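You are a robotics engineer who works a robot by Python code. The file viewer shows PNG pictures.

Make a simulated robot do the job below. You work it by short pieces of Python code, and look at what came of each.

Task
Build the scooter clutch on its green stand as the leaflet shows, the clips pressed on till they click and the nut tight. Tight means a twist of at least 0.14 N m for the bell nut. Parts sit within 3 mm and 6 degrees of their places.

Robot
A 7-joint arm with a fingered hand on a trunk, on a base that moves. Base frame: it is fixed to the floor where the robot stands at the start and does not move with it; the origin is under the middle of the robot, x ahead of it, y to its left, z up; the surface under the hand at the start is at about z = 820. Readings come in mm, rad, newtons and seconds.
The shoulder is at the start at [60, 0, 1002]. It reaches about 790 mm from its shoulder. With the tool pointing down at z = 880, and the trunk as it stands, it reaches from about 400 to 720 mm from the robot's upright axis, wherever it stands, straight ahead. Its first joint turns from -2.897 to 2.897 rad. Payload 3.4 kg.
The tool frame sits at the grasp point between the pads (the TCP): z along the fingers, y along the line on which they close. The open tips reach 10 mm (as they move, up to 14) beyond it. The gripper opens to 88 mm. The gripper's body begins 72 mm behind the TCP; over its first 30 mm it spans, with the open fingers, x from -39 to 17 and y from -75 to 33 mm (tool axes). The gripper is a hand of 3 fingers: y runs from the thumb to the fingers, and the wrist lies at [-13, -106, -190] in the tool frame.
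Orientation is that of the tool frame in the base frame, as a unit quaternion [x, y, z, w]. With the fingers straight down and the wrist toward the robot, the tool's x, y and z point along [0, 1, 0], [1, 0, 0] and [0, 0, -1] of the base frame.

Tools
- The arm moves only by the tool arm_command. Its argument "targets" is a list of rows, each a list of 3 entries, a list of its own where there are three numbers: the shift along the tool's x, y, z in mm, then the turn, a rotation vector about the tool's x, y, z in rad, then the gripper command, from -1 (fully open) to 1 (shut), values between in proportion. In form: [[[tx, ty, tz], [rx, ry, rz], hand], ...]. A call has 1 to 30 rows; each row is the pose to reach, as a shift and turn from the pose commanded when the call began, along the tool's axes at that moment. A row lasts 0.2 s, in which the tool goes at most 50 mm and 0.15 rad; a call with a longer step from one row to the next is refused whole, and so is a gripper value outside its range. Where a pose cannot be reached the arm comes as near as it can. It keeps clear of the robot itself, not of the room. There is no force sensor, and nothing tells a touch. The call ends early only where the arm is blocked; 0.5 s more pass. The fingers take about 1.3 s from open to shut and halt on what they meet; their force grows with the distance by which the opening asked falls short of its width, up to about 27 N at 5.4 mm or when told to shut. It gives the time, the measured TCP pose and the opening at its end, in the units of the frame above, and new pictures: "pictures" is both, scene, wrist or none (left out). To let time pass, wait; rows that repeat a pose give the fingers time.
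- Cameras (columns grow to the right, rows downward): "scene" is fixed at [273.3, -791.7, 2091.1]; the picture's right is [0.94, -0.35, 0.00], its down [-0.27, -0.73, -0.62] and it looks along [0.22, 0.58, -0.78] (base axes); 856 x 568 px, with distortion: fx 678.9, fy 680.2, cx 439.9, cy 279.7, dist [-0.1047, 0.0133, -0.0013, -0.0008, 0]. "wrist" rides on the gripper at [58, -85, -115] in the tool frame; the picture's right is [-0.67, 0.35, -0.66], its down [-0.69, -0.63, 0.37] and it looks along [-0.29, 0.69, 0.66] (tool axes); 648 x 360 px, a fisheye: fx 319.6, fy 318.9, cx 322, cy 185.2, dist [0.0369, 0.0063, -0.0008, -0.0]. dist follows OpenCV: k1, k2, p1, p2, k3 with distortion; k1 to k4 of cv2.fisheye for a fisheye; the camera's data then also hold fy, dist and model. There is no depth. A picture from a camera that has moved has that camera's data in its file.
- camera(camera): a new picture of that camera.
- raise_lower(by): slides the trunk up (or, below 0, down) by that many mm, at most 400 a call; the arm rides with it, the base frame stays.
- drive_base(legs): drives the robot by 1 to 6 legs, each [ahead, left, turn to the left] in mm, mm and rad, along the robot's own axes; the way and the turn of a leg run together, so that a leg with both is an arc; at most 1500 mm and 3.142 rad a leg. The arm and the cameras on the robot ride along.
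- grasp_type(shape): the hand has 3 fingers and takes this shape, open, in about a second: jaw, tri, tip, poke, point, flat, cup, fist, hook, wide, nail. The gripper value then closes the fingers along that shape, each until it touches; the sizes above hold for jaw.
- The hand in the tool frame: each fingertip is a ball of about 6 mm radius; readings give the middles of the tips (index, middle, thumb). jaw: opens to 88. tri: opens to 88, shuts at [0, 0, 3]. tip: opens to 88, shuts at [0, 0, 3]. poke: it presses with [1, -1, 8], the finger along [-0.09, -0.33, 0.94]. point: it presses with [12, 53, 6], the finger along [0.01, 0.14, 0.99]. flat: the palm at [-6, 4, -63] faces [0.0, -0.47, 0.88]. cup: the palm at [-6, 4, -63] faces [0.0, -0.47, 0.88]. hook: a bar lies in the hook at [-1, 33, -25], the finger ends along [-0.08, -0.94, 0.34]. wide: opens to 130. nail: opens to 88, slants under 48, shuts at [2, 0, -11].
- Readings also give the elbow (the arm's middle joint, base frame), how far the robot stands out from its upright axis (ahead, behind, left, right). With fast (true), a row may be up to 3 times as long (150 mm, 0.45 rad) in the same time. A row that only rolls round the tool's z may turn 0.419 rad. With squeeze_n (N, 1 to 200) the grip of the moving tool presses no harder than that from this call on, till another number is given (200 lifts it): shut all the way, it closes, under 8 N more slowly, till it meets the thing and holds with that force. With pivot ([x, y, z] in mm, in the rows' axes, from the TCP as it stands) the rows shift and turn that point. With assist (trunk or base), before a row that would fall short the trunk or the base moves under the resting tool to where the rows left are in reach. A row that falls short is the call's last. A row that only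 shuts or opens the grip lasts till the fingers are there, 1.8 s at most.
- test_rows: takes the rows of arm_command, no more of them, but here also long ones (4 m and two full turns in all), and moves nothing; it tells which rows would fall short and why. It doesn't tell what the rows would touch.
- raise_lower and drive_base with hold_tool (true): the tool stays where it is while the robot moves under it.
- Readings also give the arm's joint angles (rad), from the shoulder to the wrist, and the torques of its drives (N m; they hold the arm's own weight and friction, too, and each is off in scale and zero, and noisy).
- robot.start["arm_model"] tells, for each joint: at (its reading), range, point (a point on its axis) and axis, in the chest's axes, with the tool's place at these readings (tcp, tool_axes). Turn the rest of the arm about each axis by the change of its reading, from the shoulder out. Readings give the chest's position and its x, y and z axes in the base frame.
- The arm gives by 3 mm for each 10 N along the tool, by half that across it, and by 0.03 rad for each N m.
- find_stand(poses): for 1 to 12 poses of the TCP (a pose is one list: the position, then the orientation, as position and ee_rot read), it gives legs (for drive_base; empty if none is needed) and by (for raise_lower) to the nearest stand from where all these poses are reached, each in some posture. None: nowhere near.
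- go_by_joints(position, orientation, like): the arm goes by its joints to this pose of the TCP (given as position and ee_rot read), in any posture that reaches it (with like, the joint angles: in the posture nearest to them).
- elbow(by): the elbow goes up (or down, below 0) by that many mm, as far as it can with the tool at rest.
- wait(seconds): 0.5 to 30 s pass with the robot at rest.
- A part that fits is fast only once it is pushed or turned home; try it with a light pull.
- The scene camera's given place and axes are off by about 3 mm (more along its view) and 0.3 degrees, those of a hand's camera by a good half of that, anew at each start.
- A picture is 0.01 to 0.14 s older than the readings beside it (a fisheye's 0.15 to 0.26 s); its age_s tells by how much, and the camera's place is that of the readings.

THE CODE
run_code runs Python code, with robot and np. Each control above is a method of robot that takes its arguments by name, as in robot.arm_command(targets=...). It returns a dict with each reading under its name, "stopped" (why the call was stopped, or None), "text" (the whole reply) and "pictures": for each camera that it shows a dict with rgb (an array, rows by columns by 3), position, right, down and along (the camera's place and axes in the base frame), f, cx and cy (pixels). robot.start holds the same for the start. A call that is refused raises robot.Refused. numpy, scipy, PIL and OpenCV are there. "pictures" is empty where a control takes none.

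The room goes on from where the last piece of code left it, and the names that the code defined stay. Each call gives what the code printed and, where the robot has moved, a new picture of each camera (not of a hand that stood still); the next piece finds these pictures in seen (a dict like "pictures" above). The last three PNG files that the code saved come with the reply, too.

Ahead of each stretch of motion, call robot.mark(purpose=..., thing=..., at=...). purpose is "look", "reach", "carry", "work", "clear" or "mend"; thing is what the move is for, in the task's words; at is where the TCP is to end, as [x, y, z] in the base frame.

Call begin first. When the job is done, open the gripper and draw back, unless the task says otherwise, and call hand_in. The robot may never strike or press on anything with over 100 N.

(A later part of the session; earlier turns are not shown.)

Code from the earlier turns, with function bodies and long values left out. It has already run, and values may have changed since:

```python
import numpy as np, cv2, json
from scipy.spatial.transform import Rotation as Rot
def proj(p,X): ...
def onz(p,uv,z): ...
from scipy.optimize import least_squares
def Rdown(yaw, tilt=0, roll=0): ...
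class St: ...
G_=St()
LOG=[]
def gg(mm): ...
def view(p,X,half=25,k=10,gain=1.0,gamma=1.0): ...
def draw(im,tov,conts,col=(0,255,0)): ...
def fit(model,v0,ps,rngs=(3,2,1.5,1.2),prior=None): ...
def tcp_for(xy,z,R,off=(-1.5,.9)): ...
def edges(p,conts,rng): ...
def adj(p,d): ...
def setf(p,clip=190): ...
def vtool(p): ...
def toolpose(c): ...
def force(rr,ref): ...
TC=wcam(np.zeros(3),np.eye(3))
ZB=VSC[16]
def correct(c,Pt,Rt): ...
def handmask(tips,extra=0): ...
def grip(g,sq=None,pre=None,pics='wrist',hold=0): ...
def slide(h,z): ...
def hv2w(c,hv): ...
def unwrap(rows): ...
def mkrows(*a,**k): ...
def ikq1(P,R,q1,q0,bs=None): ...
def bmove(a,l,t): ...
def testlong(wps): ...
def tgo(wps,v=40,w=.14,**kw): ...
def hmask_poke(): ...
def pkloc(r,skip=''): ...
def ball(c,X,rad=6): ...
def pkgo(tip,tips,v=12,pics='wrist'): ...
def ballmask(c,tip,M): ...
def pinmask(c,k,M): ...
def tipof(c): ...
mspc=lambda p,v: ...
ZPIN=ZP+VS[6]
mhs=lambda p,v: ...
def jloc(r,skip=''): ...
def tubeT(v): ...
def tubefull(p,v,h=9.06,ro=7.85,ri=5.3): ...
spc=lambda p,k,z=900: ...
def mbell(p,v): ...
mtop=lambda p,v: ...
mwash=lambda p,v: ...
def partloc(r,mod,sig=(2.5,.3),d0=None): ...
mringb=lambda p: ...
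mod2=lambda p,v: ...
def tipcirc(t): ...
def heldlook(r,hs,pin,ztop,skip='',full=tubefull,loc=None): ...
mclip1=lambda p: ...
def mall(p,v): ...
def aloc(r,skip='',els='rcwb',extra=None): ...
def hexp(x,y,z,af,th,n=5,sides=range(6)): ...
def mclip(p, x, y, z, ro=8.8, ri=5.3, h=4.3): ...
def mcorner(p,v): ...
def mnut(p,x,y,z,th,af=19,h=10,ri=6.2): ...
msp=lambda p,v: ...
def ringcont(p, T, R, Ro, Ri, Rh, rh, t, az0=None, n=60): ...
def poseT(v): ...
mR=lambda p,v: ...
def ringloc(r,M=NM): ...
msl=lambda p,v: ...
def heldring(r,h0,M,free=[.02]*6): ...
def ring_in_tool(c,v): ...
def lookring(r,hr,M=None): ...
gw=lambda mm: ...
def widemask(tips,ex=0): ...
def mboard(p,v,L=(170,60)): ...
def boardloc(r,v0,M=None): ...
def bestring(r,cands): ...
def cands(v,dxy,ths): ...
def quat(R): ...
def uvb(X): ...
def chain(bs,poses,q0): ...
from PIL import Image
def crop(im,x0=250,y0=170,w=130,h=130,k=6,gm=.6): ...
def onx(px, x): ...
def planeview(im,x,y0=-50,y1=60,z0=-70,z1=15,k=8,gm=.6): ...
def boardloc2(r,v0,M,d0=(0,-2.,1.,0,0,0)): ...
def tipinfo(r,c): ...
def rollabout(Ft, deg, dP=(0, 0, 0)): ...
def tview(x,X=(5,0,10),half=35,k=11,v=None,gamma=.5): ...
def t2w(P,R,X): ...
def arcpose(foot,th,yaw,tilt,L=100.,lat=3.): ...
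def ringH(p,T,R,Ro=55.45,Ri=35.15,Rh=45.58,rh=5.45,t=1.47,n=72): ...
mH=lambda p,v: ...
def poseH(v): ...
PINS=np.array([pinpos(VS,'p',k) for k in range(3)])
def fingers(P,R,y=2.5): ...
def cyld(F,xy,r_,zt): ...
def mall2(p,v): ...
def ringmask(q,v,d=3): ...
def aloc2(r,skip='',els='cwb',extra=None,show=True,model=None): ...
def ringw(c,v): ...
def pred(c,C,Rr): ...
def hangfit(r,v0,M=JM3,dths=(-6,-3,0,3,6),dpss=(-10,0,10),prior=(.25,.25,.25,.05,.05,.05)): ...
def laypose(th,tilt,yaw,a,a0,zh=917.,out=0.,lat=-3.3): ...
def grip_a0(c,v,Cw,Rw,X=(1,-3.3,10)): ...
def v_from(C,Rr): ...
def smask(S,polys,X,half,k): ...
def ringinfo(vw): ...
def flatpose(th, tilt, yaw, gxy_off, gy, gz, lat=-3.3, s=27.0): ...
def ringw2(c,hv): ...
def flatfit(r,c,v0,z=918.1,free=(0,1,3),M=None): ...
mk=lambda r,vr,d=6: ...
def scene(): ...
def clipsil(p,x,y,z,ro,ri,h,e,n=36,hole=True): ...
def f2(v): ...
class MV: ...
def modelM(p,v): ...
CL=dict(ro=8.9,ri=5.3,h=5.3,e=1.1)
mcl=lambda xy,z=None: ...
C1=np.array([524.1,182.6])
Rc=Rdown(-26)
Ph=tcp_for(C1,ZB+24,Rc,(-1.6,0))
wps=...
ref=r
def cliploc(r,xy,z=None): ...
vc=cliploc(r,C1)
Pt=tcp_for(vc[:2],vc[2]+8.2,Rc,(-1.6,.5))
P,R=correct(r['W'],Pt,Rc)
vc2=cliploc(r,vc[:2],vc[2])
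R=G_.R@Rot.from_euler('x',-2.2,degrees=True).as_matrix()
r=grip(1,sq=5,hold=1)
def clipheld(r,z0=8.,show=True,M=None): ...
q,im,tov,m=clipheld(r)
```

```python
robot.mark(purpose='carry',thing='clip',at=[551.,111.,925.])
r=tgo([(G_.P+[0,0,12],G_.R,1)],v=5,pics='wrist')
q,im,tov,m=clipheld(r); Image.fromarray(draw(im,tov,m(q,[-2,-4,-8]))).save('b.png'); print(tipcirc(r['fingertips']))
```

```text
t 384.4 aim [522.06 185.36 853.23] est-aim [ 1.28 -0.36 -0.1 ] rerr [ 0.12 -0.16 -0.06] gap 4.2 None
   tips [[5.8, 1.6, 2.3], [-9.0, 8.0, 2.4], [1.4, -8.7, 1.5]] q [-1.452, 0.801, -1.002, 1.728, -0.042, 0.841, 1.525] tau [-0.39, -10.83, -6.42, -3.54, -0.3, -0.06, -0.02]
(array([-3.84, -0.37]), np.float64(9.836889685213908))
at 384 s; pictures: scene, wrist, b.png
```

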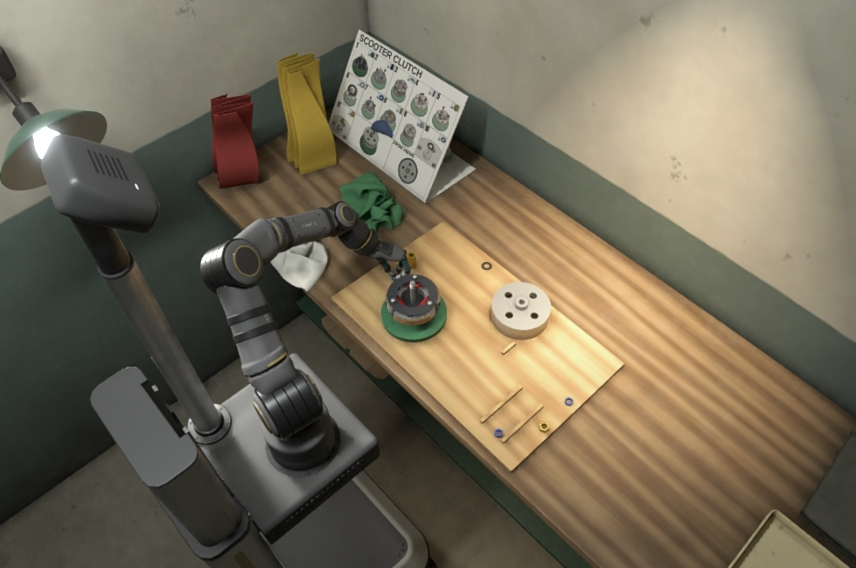

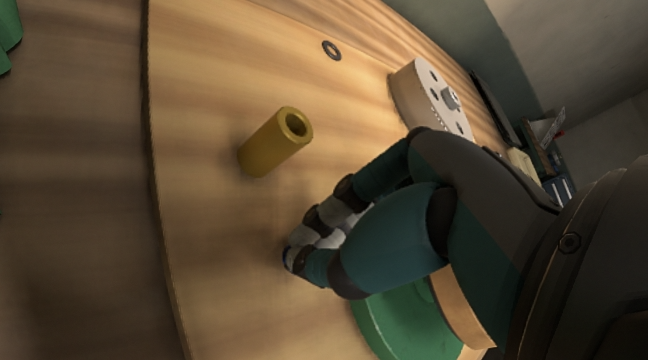

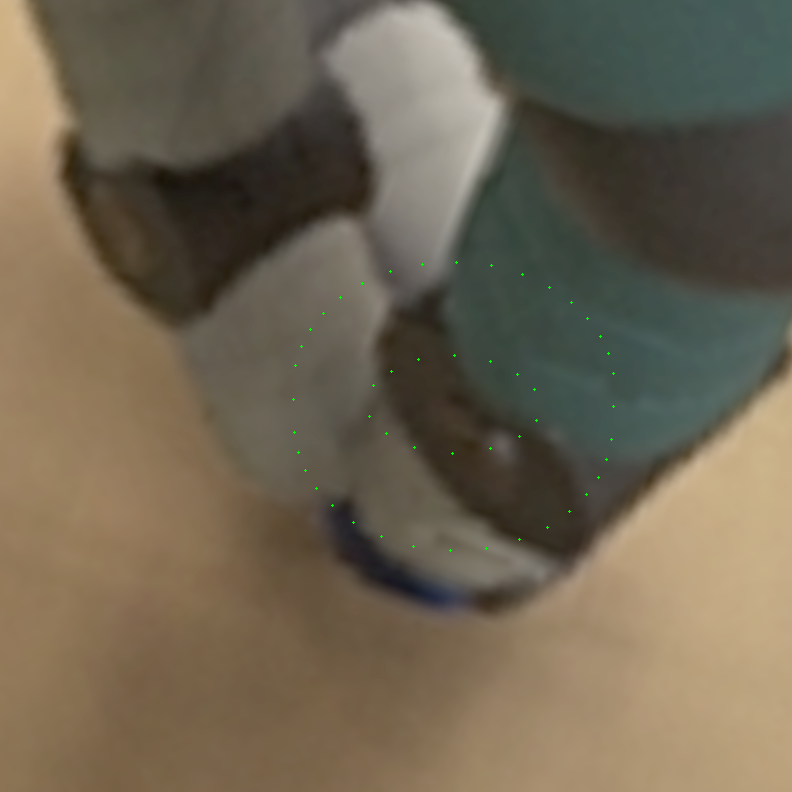

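```python
S=scene(); im,tov,_=view(S,[524,183,845],half=45,k=9,gamma=.7)
draw(im,tov,clipsil(S,*C1,ZB,**CL))
W=r['W']; im2,tov,_=view(W,[520,182,836],half=25,k=16.2,gamma=.6)
for dx,dy in((0,0),): draw(im2,tov,clipsil(W,vc2[0]+dx,vc2[1]+dy,vc2[2],**CL))
Image.fromarray(np.hstack([im,im2[:810,:810]])).save('z.png')
```

```text
at 384 s; pictures: z.png
```

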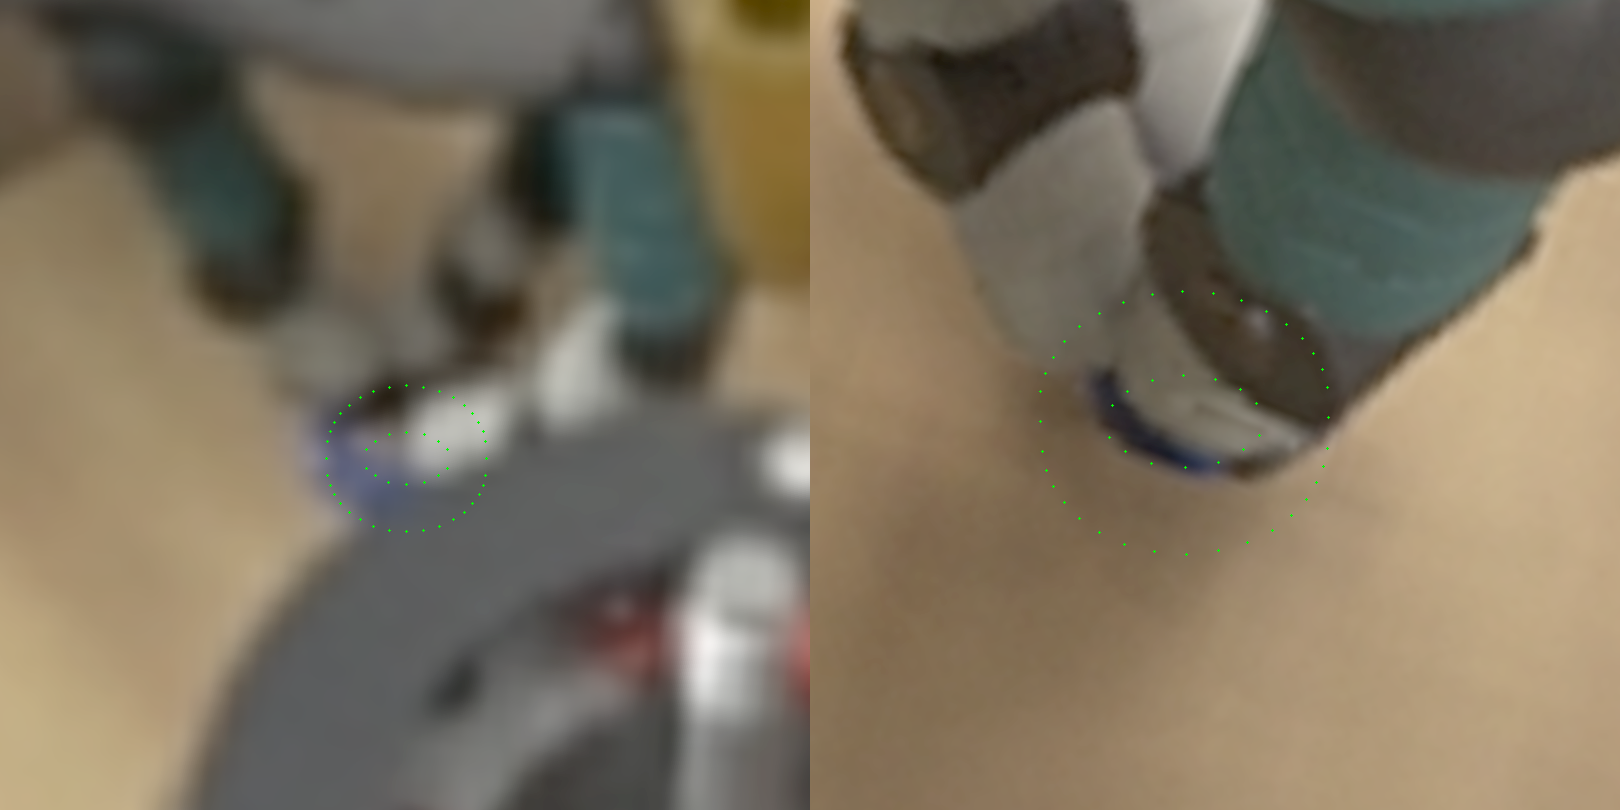

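```python
W2=dict(W); r2=robot.camera(camera='wrist'); W2['rgb']=r2['pictures']['wrist']['rgb']
Wc=adj(W2,np.r_[C1-vc2[:2],0,0,0,0])
_,_,tS=view(S,[524,183,845],half=45,k=9); _,_,tW=view(W,[520,182,836],half=25,k=16.2)
pS=np.array([tS(*p_) for p_ in((312,420),(305,455),(325,495),(375,520))]); pW=np.array([tW(p_[0]-810,p_[1]) for p_ in((1090,380),(1105,420),(1145,458),(1200,473))])
def res(v):
    o=[]
    for cam,pp,w in((S,pS,1.),(Wc,pW,1.)):
        uv=proj(cam,clipsil(cam,*v,n=360,hole=False,**CL)[0]); o+=[w*np.linalg.norm(uv-q_,axis=1).min() for q_ in pp]
    return np.array(o)
for z in(ZB,ZB+4,ZB+8,ZB+12):
    o=least_squares(lambda u:res([u[0],u[1],z]),[524,180]); Pe,Re=toolpose(Wc); print(z-ZB,o.x,np.round(o.fun,2),Re.T@(np.r_[o.x,z]-Pe))
im2,tov,_=view(W2,[520,182,836],half=25,k=16.2,gamma=.6); Image.fromarray(im2).save('z.png')
```

```text
0.0 [523.76 176.76] [2.4  1.81 0.54 1.62 0.42 0.12 0.21 1.  ] [-7.66  0.24 19.84]
4.0 [522.47 179.26] [0.73 0.68 0.03 0.53 0.07 0.07 0.2  0.52] [-5.97 -1.86 15.76]
8.0 [521.01 181.79] [0.52 0.04 0.62 1.08 0.25 0.16 0.47 0.12] [-4.31 -4.12 11.68]
12.0 [519.26 184.44] [1.02 0.49 1.88 2.89 0.15 0.38 0.67 0.02] [-2.68 -6.7   7.58]
at 384 s; pictures: z.png
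```

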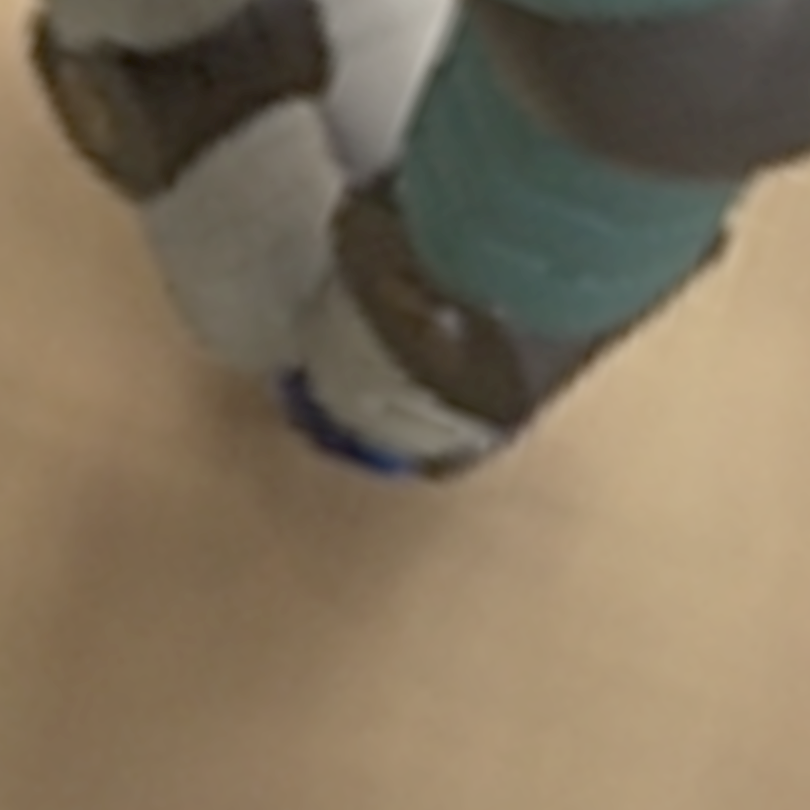

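```python
robot.mark(purpose='mend',thing='clip',at=[float(x) for x in G_.P+[0,0,-4]])
P0=G_.P.copy()
r=tgo([(P0+[0,0,-4],G_.R,1,2.5),(P0+[0,0,-4.5],G_.R,gg(14),.25),(P0+[0,0,6],Rc,gg(30),5)],v=3,pics='both')
vc=cliploc(r,vc2[:2]+[0,-3])
```

```text
t 386.7 aim [522.57 185.22 859.19] est-aim [ 0.43 -1.45 -0.49] rerr [-0.19 -0.12  0.01] gap 27.2 None
   tips [[4.7, 21.2, 3.6], [-9.8, 21.3, 3.5], [-0.3, -21.0, 2.8]] q [-1.428, 0.77, -0.988, 1.719, -0.033, 0.862, 1.491] tau [0.0, -9.88, -5.56, -3.74, -0.21, -0.08, 0.0]
clip [520.   180.89 833.44] sc 22.8 in tool [-3.83 -1.49 25.28]
at 387 s; pictures: scene, wrist, b.png
```

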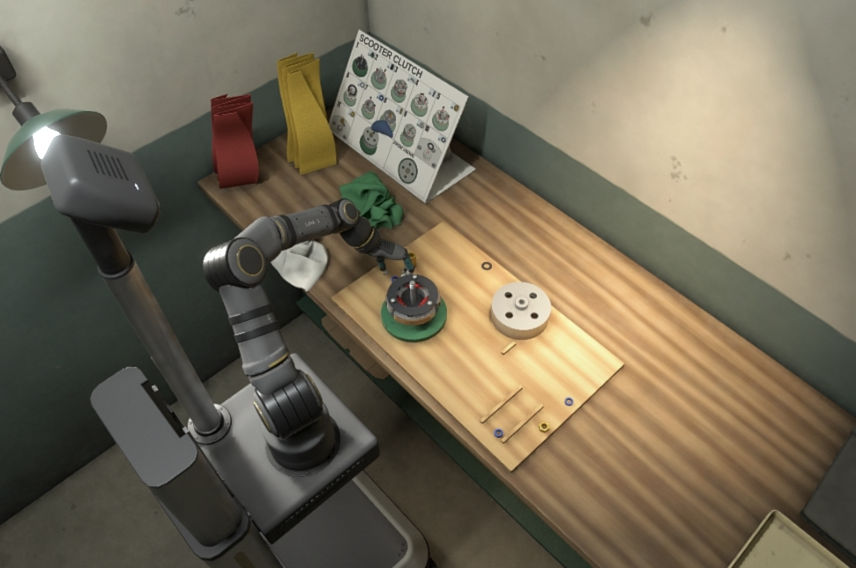

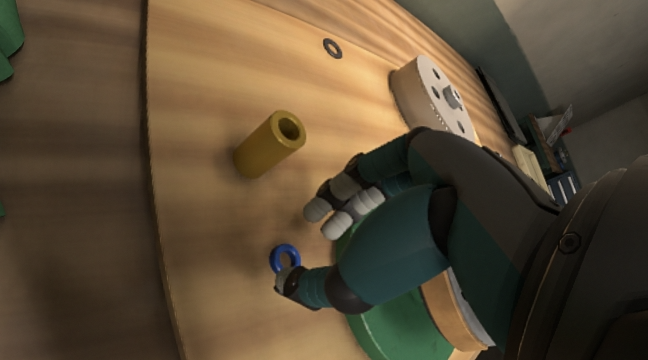

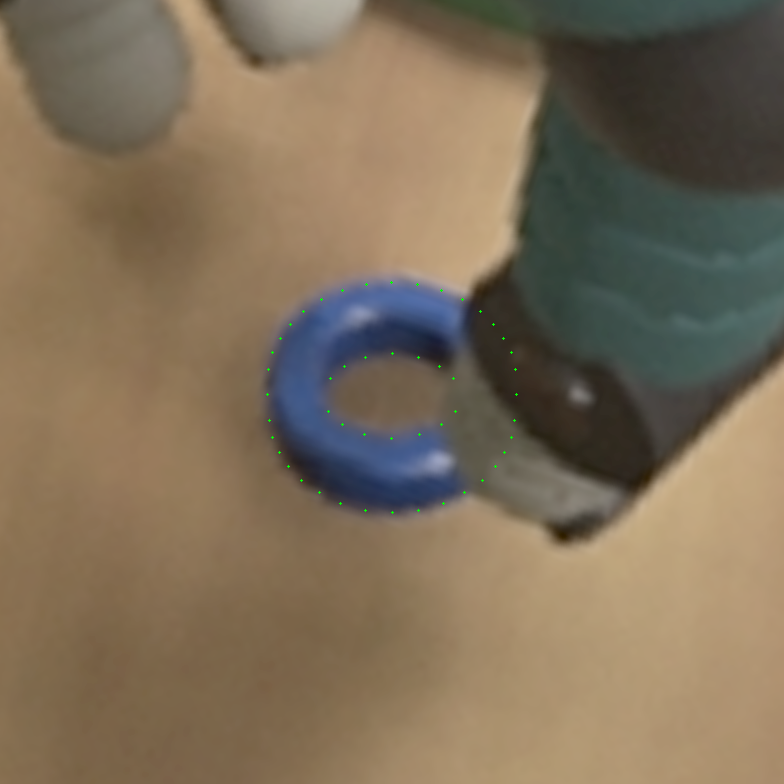

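```python
Wp=r['W']
rr=robot.grasp_type(shape='nail'); G_.g=-1; LOG.append(rr); G_.last=rr
Rn=Rdown(-26,2); NO=np.array([1.9,-1.0,-6.])   # clip's bottom centre in the tool when the nails stand on the board
Pt=vc-Rn@NO
P,R=correct(Wp,Pt+[0,0,6],Rn)
robot.mark(purpose='reach',thing='clip',at=[float(x) for x in Pt])
r=tgo([(P+[0,0,10],R,gg(44),4),(P,R,gg(29),4)],v=4,pics='wrist'); ref=r
vc=cliploc(r,vc[:2],vc[2])
```

```text
t 390.6 aim [520.   179.52 833.77] est-aim [ 0.74  0.01 -0.37] rerr [-0.33  0.04  0.13] gap 29.2 None
   tips [[0.2, 21.7, -10.4], [-7.5, -3.6, -40.4], [1.5, -22.1, -11.9]] q [-1.443, 0.831, -0.976, 1.756, -0.03, 0.798, 1.543] tau [-0.27, -10.29, -6.26, -3.41, -0.26, -0.08, 0.0]
clip [520.2  180.63 833.34] sc 37.8 in tool [ 0.75 -0.96  0.02]
at 391 s; pictures: scene, wrist, b.png
```

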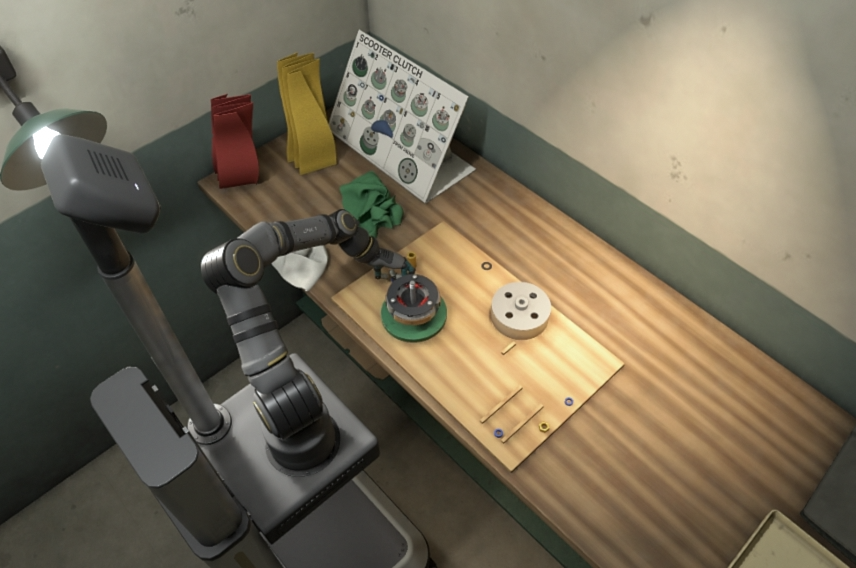

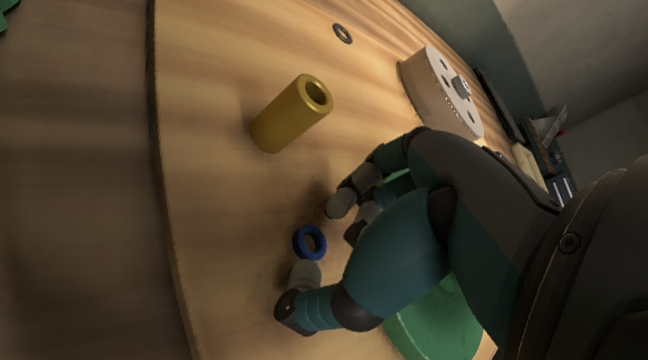

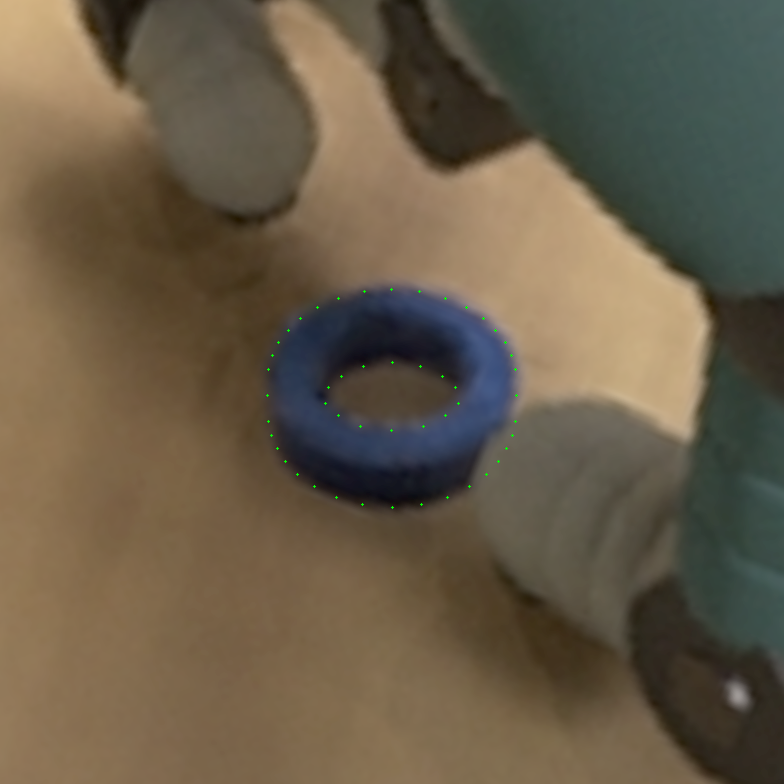

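```python
def tips_view(x,X=(0,2,8),half=30,k=14,tips=None):
    q=vtool(x['W']); im,tov,_=view(q,X,half=half,k=k,gamma=.5)
    t=np.array(x['fingertips'] if tips is None else tips); tw=np.c_[t[:,1],t[:,0],-t[:,2]]
    for p_,X_ in zip(tov(tw),tw):
        D=np.linalg.norm(np.array(X)-q['position'])/np.linalg.norm(X_-q['position'])
        cv2.circle(im,(int(p_[0]),int(p_[1])),int(6*k*D),(255,0,0),1)
    return im
Image.fromarray(np.hstack([tips_view(r,tips=[[.8,20.5,-10],[1.3,-22.2,-12]]),tips_view(LOG[159],tips=[[2.1,12.3,-10.3],[1.9,-14.9,-12]])])).save('z.png')
```

```text
at 391 s; pictures: z.png
```

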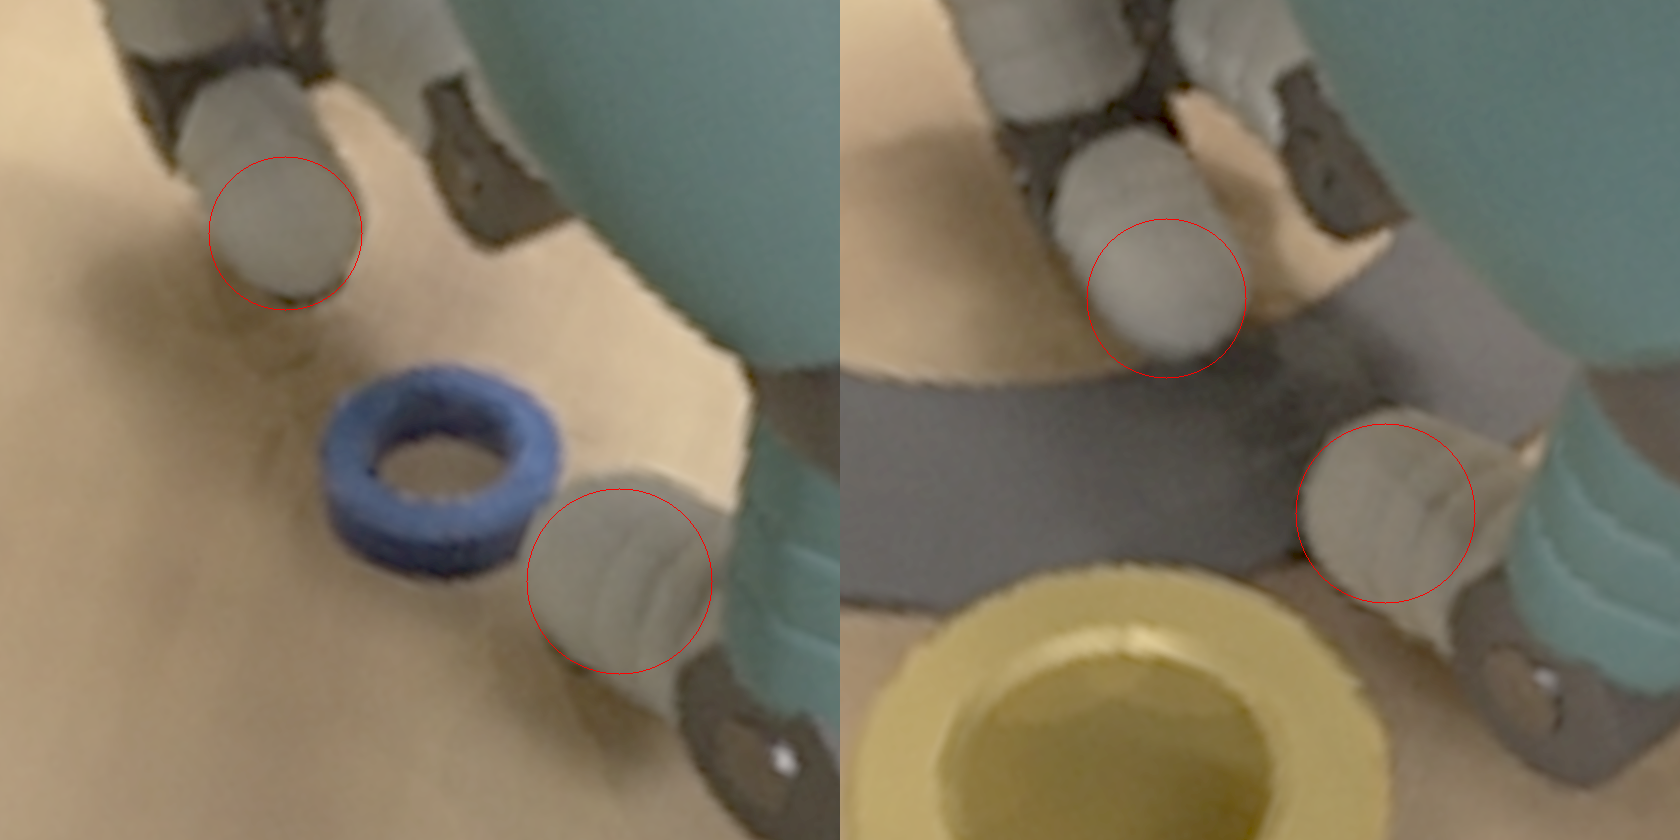

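```python
NO=np.array([1.7,-1.0,-6.3])
P,R=correct(r['W'],vc-Rn@NO,Rn)
r=tgo([(P,R,G_.g)],v=3,pics='wrist'); print(force(r,ref))
vc2=cliploc(r,vc[:2],vc[2])
```

```text
t 391.6 aim [520.11 178.56 827.3 ] est-aim [-0.47  0.27 -0.15] rerr [-0.34  0.09  0.08] gap 28.6 None
   tips [[1.1, 19.9, -9.7], [-7.4, -3.5, -39.3], [1.5, -22.1, -11.9]] q [-1.443, 0.84, -0.97, 1.765, -0.026, 0.784, 1.55] tau [0.04, -10.12, -5.92, -3.4, -0.2, -0.03, 0.03]
[-0.18  0.07  0.93]
clip [519.94 181.44 832.68] sc 38.0 in tool [ 2.46 -0.66 -5.56]
at 392 s; pictures: scene, wrist, b.png
```

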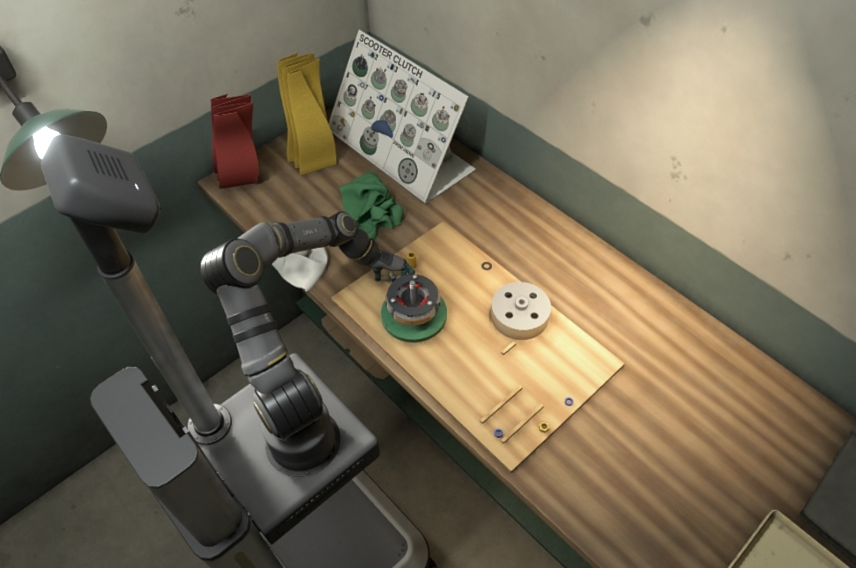

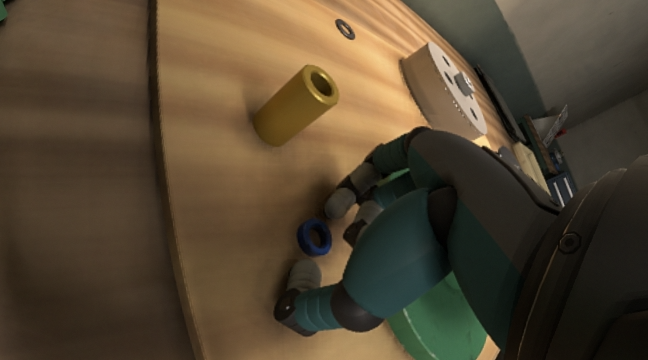

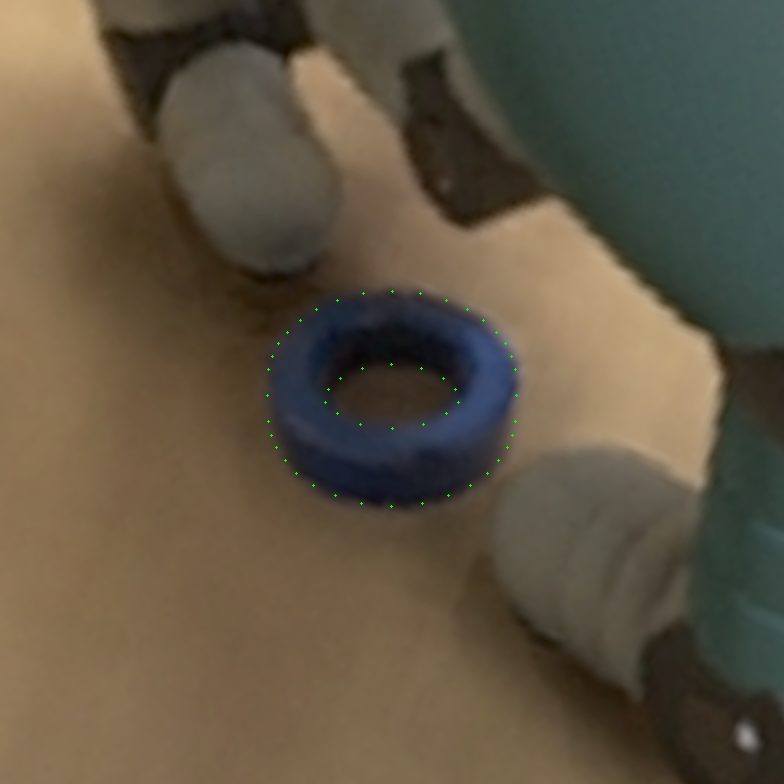

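```python
r=grip(1,sq=5,pre=G_.R@[.6,.2,1.0],hold=1); print(force(r,ref))
def held_view(r,v,X=(-1,2,9),half=22,k=18):
    q=vtool(r['W']); im,tov,_=view(q,X,half=half,k=k,gamma=.55); return draw(im,tov,mclT(q,v))
def mclT(p,v):
    # clip in the tool-up frame with tilt (v[3],v[4] deg)
    R=Rot.from_rotvec(np.radians([v[3],v[4],0])).as_matrix(); C=np.array(v[:3])+[0,0,CL['h']/2]
    pl={'position':R.T@(p['position']-C)}
    return [X@R.T+C for X in clipsil(pl,0,0,-CL['h']/2,**CL)]
Image.fromarray(held_view(r,[-1,2,6,0,0])).save('b.png')
```

```text
t 393.0 gap 13.6 tips [[3.7, 10.3, -10.5], [-8.2, -2.7, -40.9], [1.8, -15.3, -12.3]] None
[-0.26  0.01  1.26]
at 393 s; pictures: scene, wrist, b.png
```

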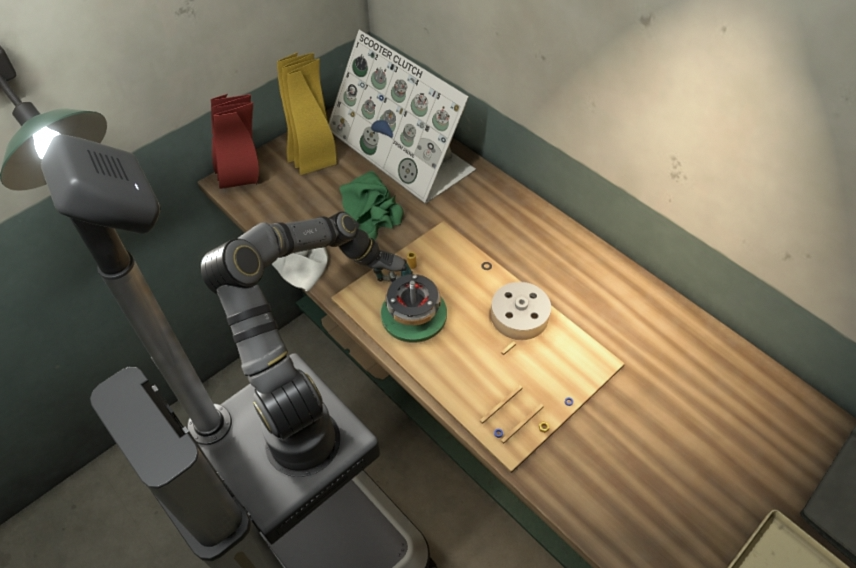

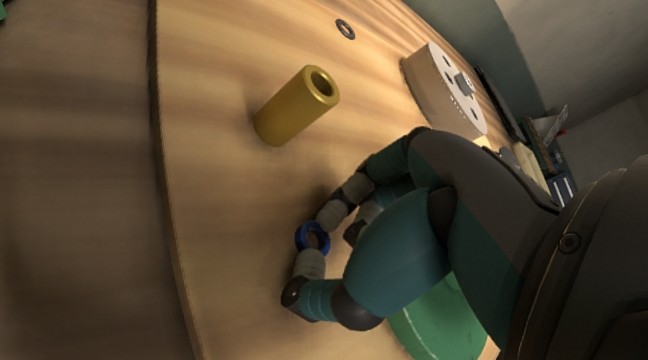

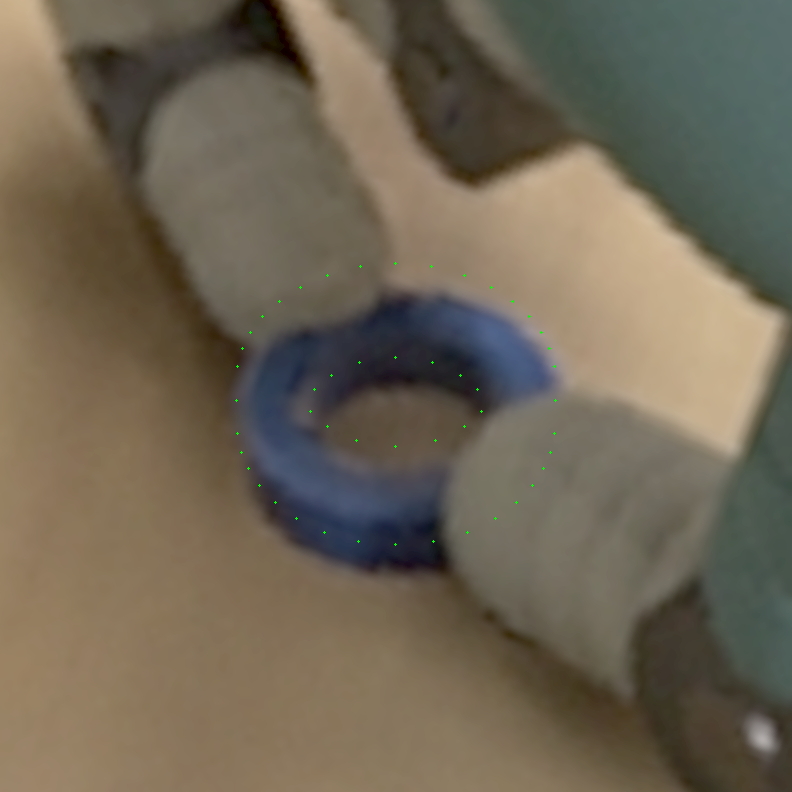

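```python
robot.mark(purpose='carry',thing='clip',at=[549.,109.,915.])
r=tgo([(G_.P+[0,0,14],G_.R,1)],v=7,pics='wrist')
def tipmask(tips,rad=6.6):
    m=np.zeros((360,648),np.uint8); t=np.array(tips,float)
    for tip,back in((t[0],[0,12,-10]),(t[2],[0,-15,-6])):
        for s in np.linspace(0,1,8):
            X=tip+s*np.array(back); uv=proj(TC,X)[0]; cv2.circle(m,(int(round(uv[0])),int(round(uv[1]))),int(round(rad*320/np.linalg.norm(X-TC['position']))),1,-1)
    return m
def cliphold(r,v0,prior=(.05,.05,.5,.04,.04)):
    q=vtool(r['W']); q['mask']=tipmask(r['fingertips']); best=None
    for d in((0,0),(1.5,0),(-1.5,0),(0,1.5),(0,-1.5)):
        v=np.array(v0,float); v[:2]+=d
        v,e=fit(mclT,v,[q],rngs=(4,3,2,1.5,1.2),prior=prior)
        E,N,Wt=edges(q,mclT(q,v),1.5); res=((proj(q,np.vstack(mclT(q,v)))-E)*N).sum(1); sc=(Wt*(abs(res)<.5)).sum()
        if best is None or sc>best[0]: best=(sc,v)
    print('held',best[1],'sc %.1f'%best[0]); Image.fromarray(held_view(r,best[1])).save('b.png'); return best[1]
hc=cliphold(r,[-2.5,2.7,5.6,0,0])
```

```text
t 394.2 aim [520.39 179.11 840.25] est-aim [0.49 1.52 0.1 ] rerr [-0.2   0.05  0.05] gap 11.2 None
   tips [[3.7, 10.3, -10.5], [-7.0, -2.8, -46.8], [1.0, -15.4, -10.7]] q [-1.452, 0.815, -0.986, 1.756, -0.038, 0.81, 1.538] tau [-0.23, -11.03, -6.41, -3.56, -0.3, -0.03, -0.03]
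held [ -4.37   3.89   5.59  -0.2  -11.94] sc 24.8
at 394 s; pictures: scene, wrist, b.png
```

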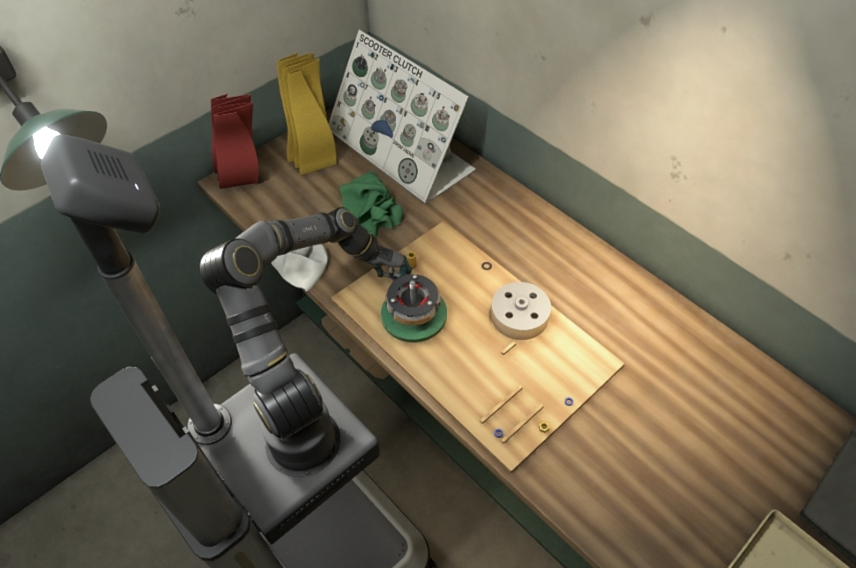

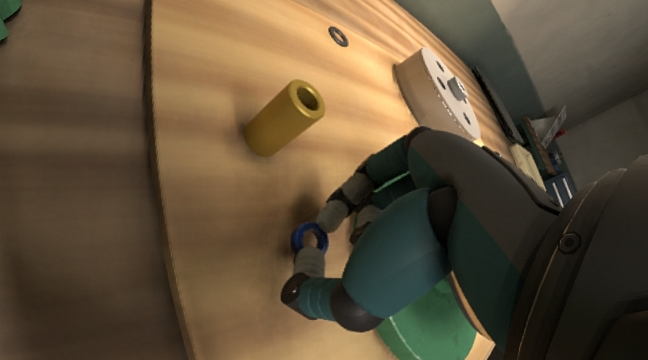

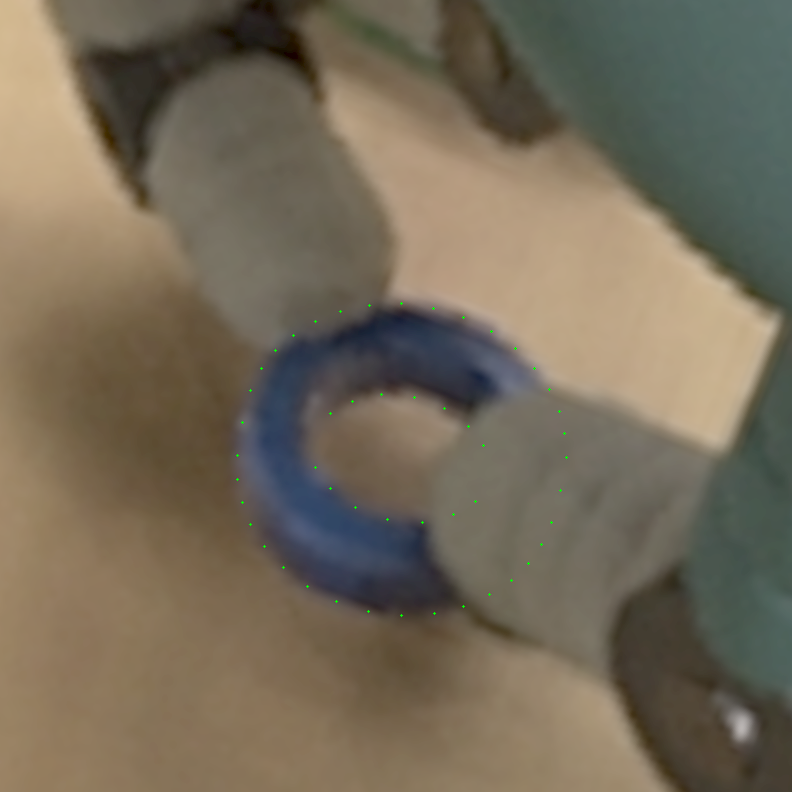

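```python
hc=cliphold(r,[-3,2.9,4,0,-12],prior=(.05,.05,2,.04,.04))
Rp=Rdown(-26,-9)
def tcp_held(xy,z,R,hc): return np.r_[xy,z]-t2w(np.zeros(3),R,hc[:3])
Ph=tcp_held(PINS[0],ZPIN+5,Rp,hc); print(Ph)
wps=[(G_.P+[4,-6,40],Rdown(-26,-2),1),(np.r_[Ph[:2]+[-12,38],Ph[2]+2],Rdown(-26,-7),1),(Ph+[-3,10,3],Rp,1),(Ph,Rp,1,6)]
r=tgo(wps,v=13,w=.05,pics='both'); ref=r
hc=cliphold(r,hc,prior=(.05,.05,2,.04,.04))
```

```text
held [ -3.18   3.14   4.05  -1.47 -12.7 ] sc 23.3
[551.14 106.34 918.57]
t 397.2 aim [551.14 106.34 918.57] est-aim [-0.17 -0.95  0.97] rerr [ 0.43  0.06 -0.09] gap 0.0 None
   tips [[4.1, 2.2, -10.7], [-6.6, -2.5, -48.1], [1.5, -6.2, -11.8]] q [-1.346, 0.428, -1.086, 1.857, -0.089, 0.878, 1.239] tau [-0.33, -6.94, -3.82, -4.24, -0.19, -0.16, -0.02]
held [-5.    7.01  4.06 11.77 14.76] sc 6.2
at 397 s; pictures: scene, wrist, b.png
```

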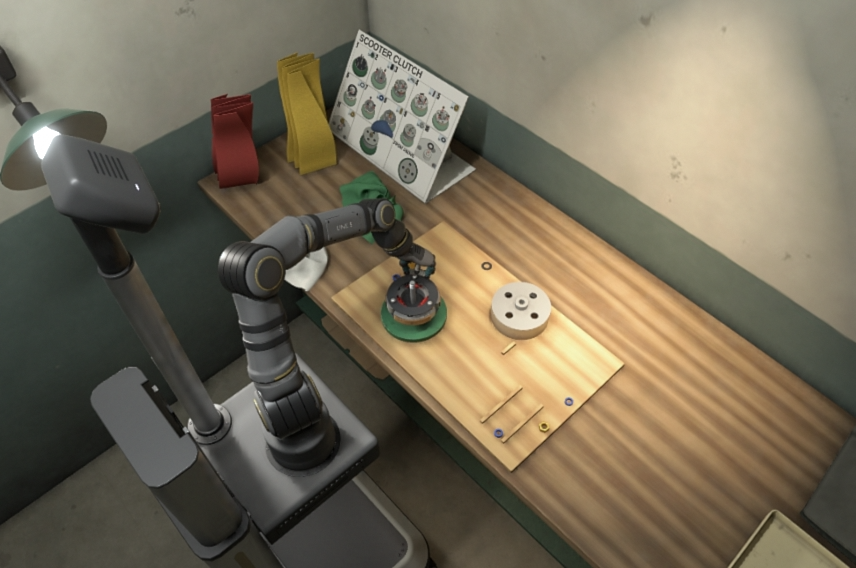

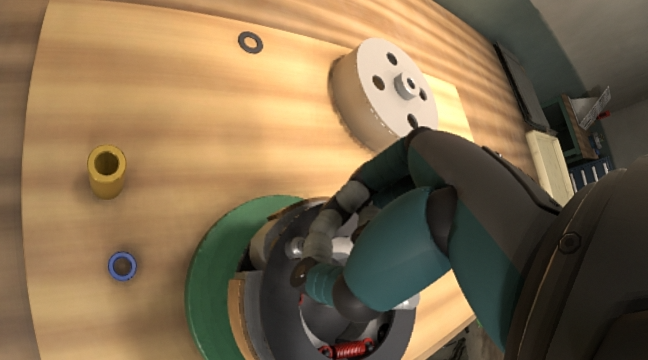

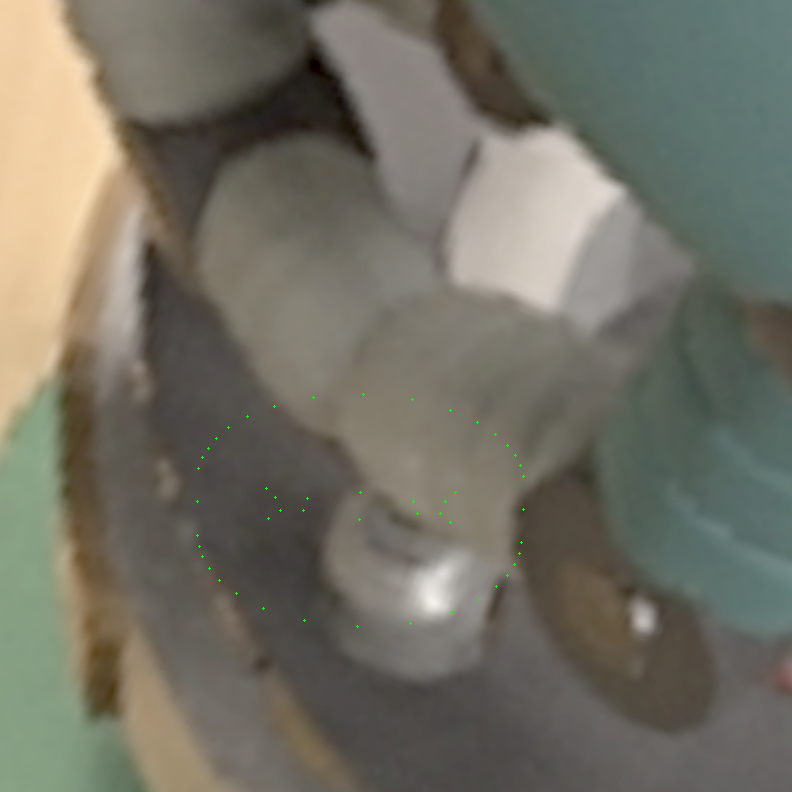

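```python
X=onz(r['W'],(122,266),ZB+2.6); print(X)
vc=cliploc(r,X[:2])
Rn=Rdown(-26,4); NO=np.array([2.0,-1.0,-7.2])
Pt=vc-Rn@NO
robot.mark(purpose='mend',thing='clip',at=[float(x) for x in Pt])
wps=[(G_.P+[-8,30,5],Rdown(-26,-5),gg(12)),(np.r_[Pt[:2]+[2,-6],895],Rdown(-26,0),gg(29)),(Pt+[0,0,7],Rn,gg(29),14)]
r=tgo(wps,v=18,w=.06,pics='wrist'); ref=r
vc=cliploc(r,vc[:2],vc[2])
```

```text
[[525.74 182.82 835.88]]
Traceback (most recent call last):
  File "code326", line 2, in <module>
    vc=cliploc(r,X[:2])
  File "code313", line 13, in cliploc
    v,e=fit(m,[xy[0]+dx,xy[1]+dy,ZB if z is None else z],[W],rngs=(5,3,2,1.5,1.2),prior=[.01,.01,.6])
                        ~~^^^
IndexError: index 1 is out of bounds for axis 0 with size 1
at 397 s; pictures: none, as the robot has not moved
```

```python
vc=cliploc(r,X[0,:2])
Rn=Rdown(-26,4); NO=np.array([2.0,-1.0,-7.2])
Pt=vc-Rn@NO
robot.mark(purpose='mend',thing='clip',at=[float(x) for x in Pt])
wps=[(G_.P+[-8,30,5],Rdown(-26,-5),gg(12)),(np.r_[Pt[:2]+[2,-4],895],Rdown(-26,0),gg(29)),(Pt+[0,0,8],Rn,gg(29),14)]
r=tgo(wps,v=18,w=.06,pics='wrist'); ref=r
vc=cliploc(r,vc[:2],ZB-.3)
```

```text
clip [525.42 183.   832.14] sc 32.6 in tool [ 57.88 -42.3   95.79]
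t 400.0 aim [525.89 180.55 833.03] est-aim [ 1.02 -1.42 -1.58] rerr [-0.   -0.08 -0.24] gap 28.7 None
   tips [[1.4, 20.7, -9.9], [-7.3, -3.8, -39.2], [0.6, -21.3, -10.9]] q [-1.435, 0.85, -0.965, 1.745, -0.068, 0.794, 1.581] tau [-0.01, -10.26, -6.0, -3.44, -0.23, -0.14, -0.03]
clip [525.32 185.15 833.15] sc 32.8 in tool [ 4.7  -3.97 -1.98]
at 400 s; pictures: scene, wrist, b.png
```

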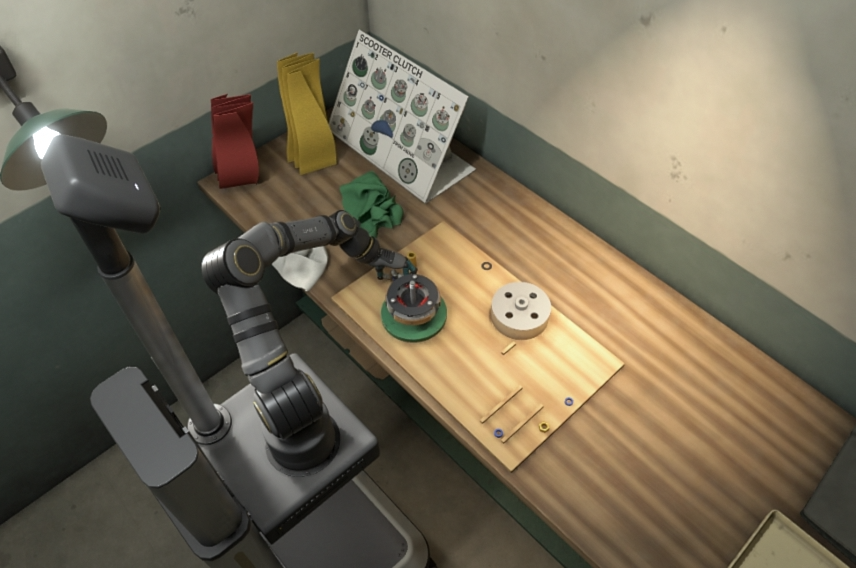

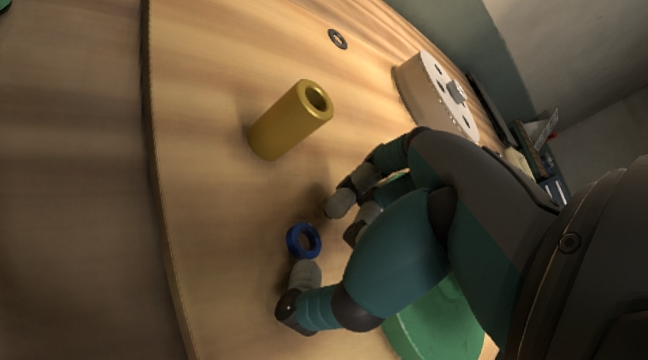

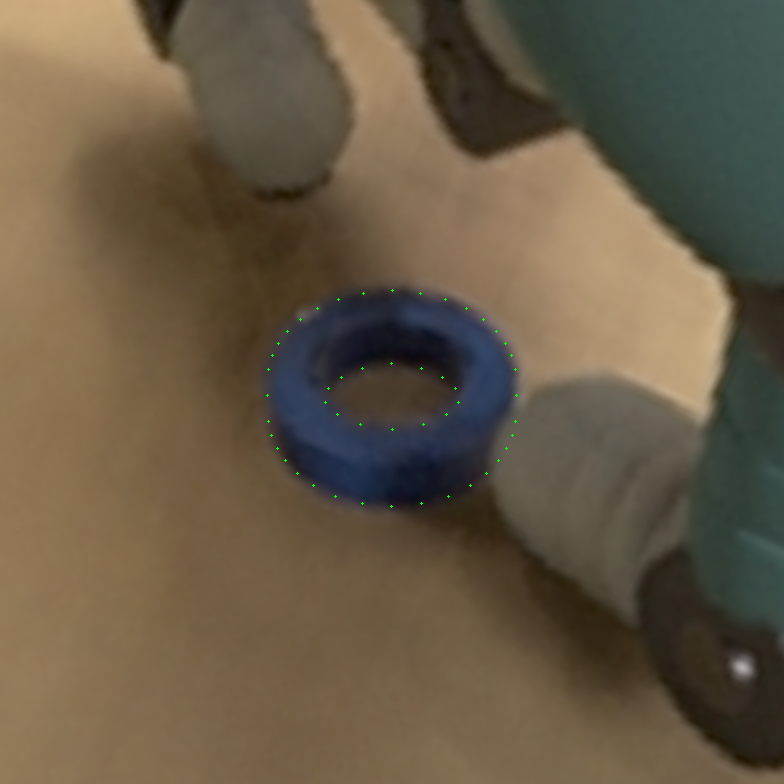

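```python
vc=vc+[.35,-.5,-.6]
NO=np.array([2.3,-1.3,-8.0])
P,R=correct(r['W'],vc-Rn@NO,Rn)
r=tgo([(P+[0,0,4.5],R,G_.g),(P,R,G_.g)],v=3,pics='wrist'); print(force(r,ref))
vc2=cliploc(r,vc[:2],vc[2])
```

```text
t 401.3 aim [526.02 182.2  825.13] est-aim [-0.54  0.87  1.46] rerr [0.11 0.16 0.3 ] gap 29.2 None
   tips [[1.4, 20.7, -9.9], [-7.3, -3.8, -39.2], [-0.2, -20.7, -11.9]] q [-1.431, 0.86, -0.955, 1.738, -0.063, 0.787, 1.583] tau [-0.03, -9.7, -4.41, -2.09, 0.0, -0.15, -0.05]
[-0.33  0.06  4.71]
clip [525.59 185.01 832.63] sc 27.7 in tool [ 1.79 -0.34 -6.08]
at 401 s; pictures: scene, wrist, b.png
```

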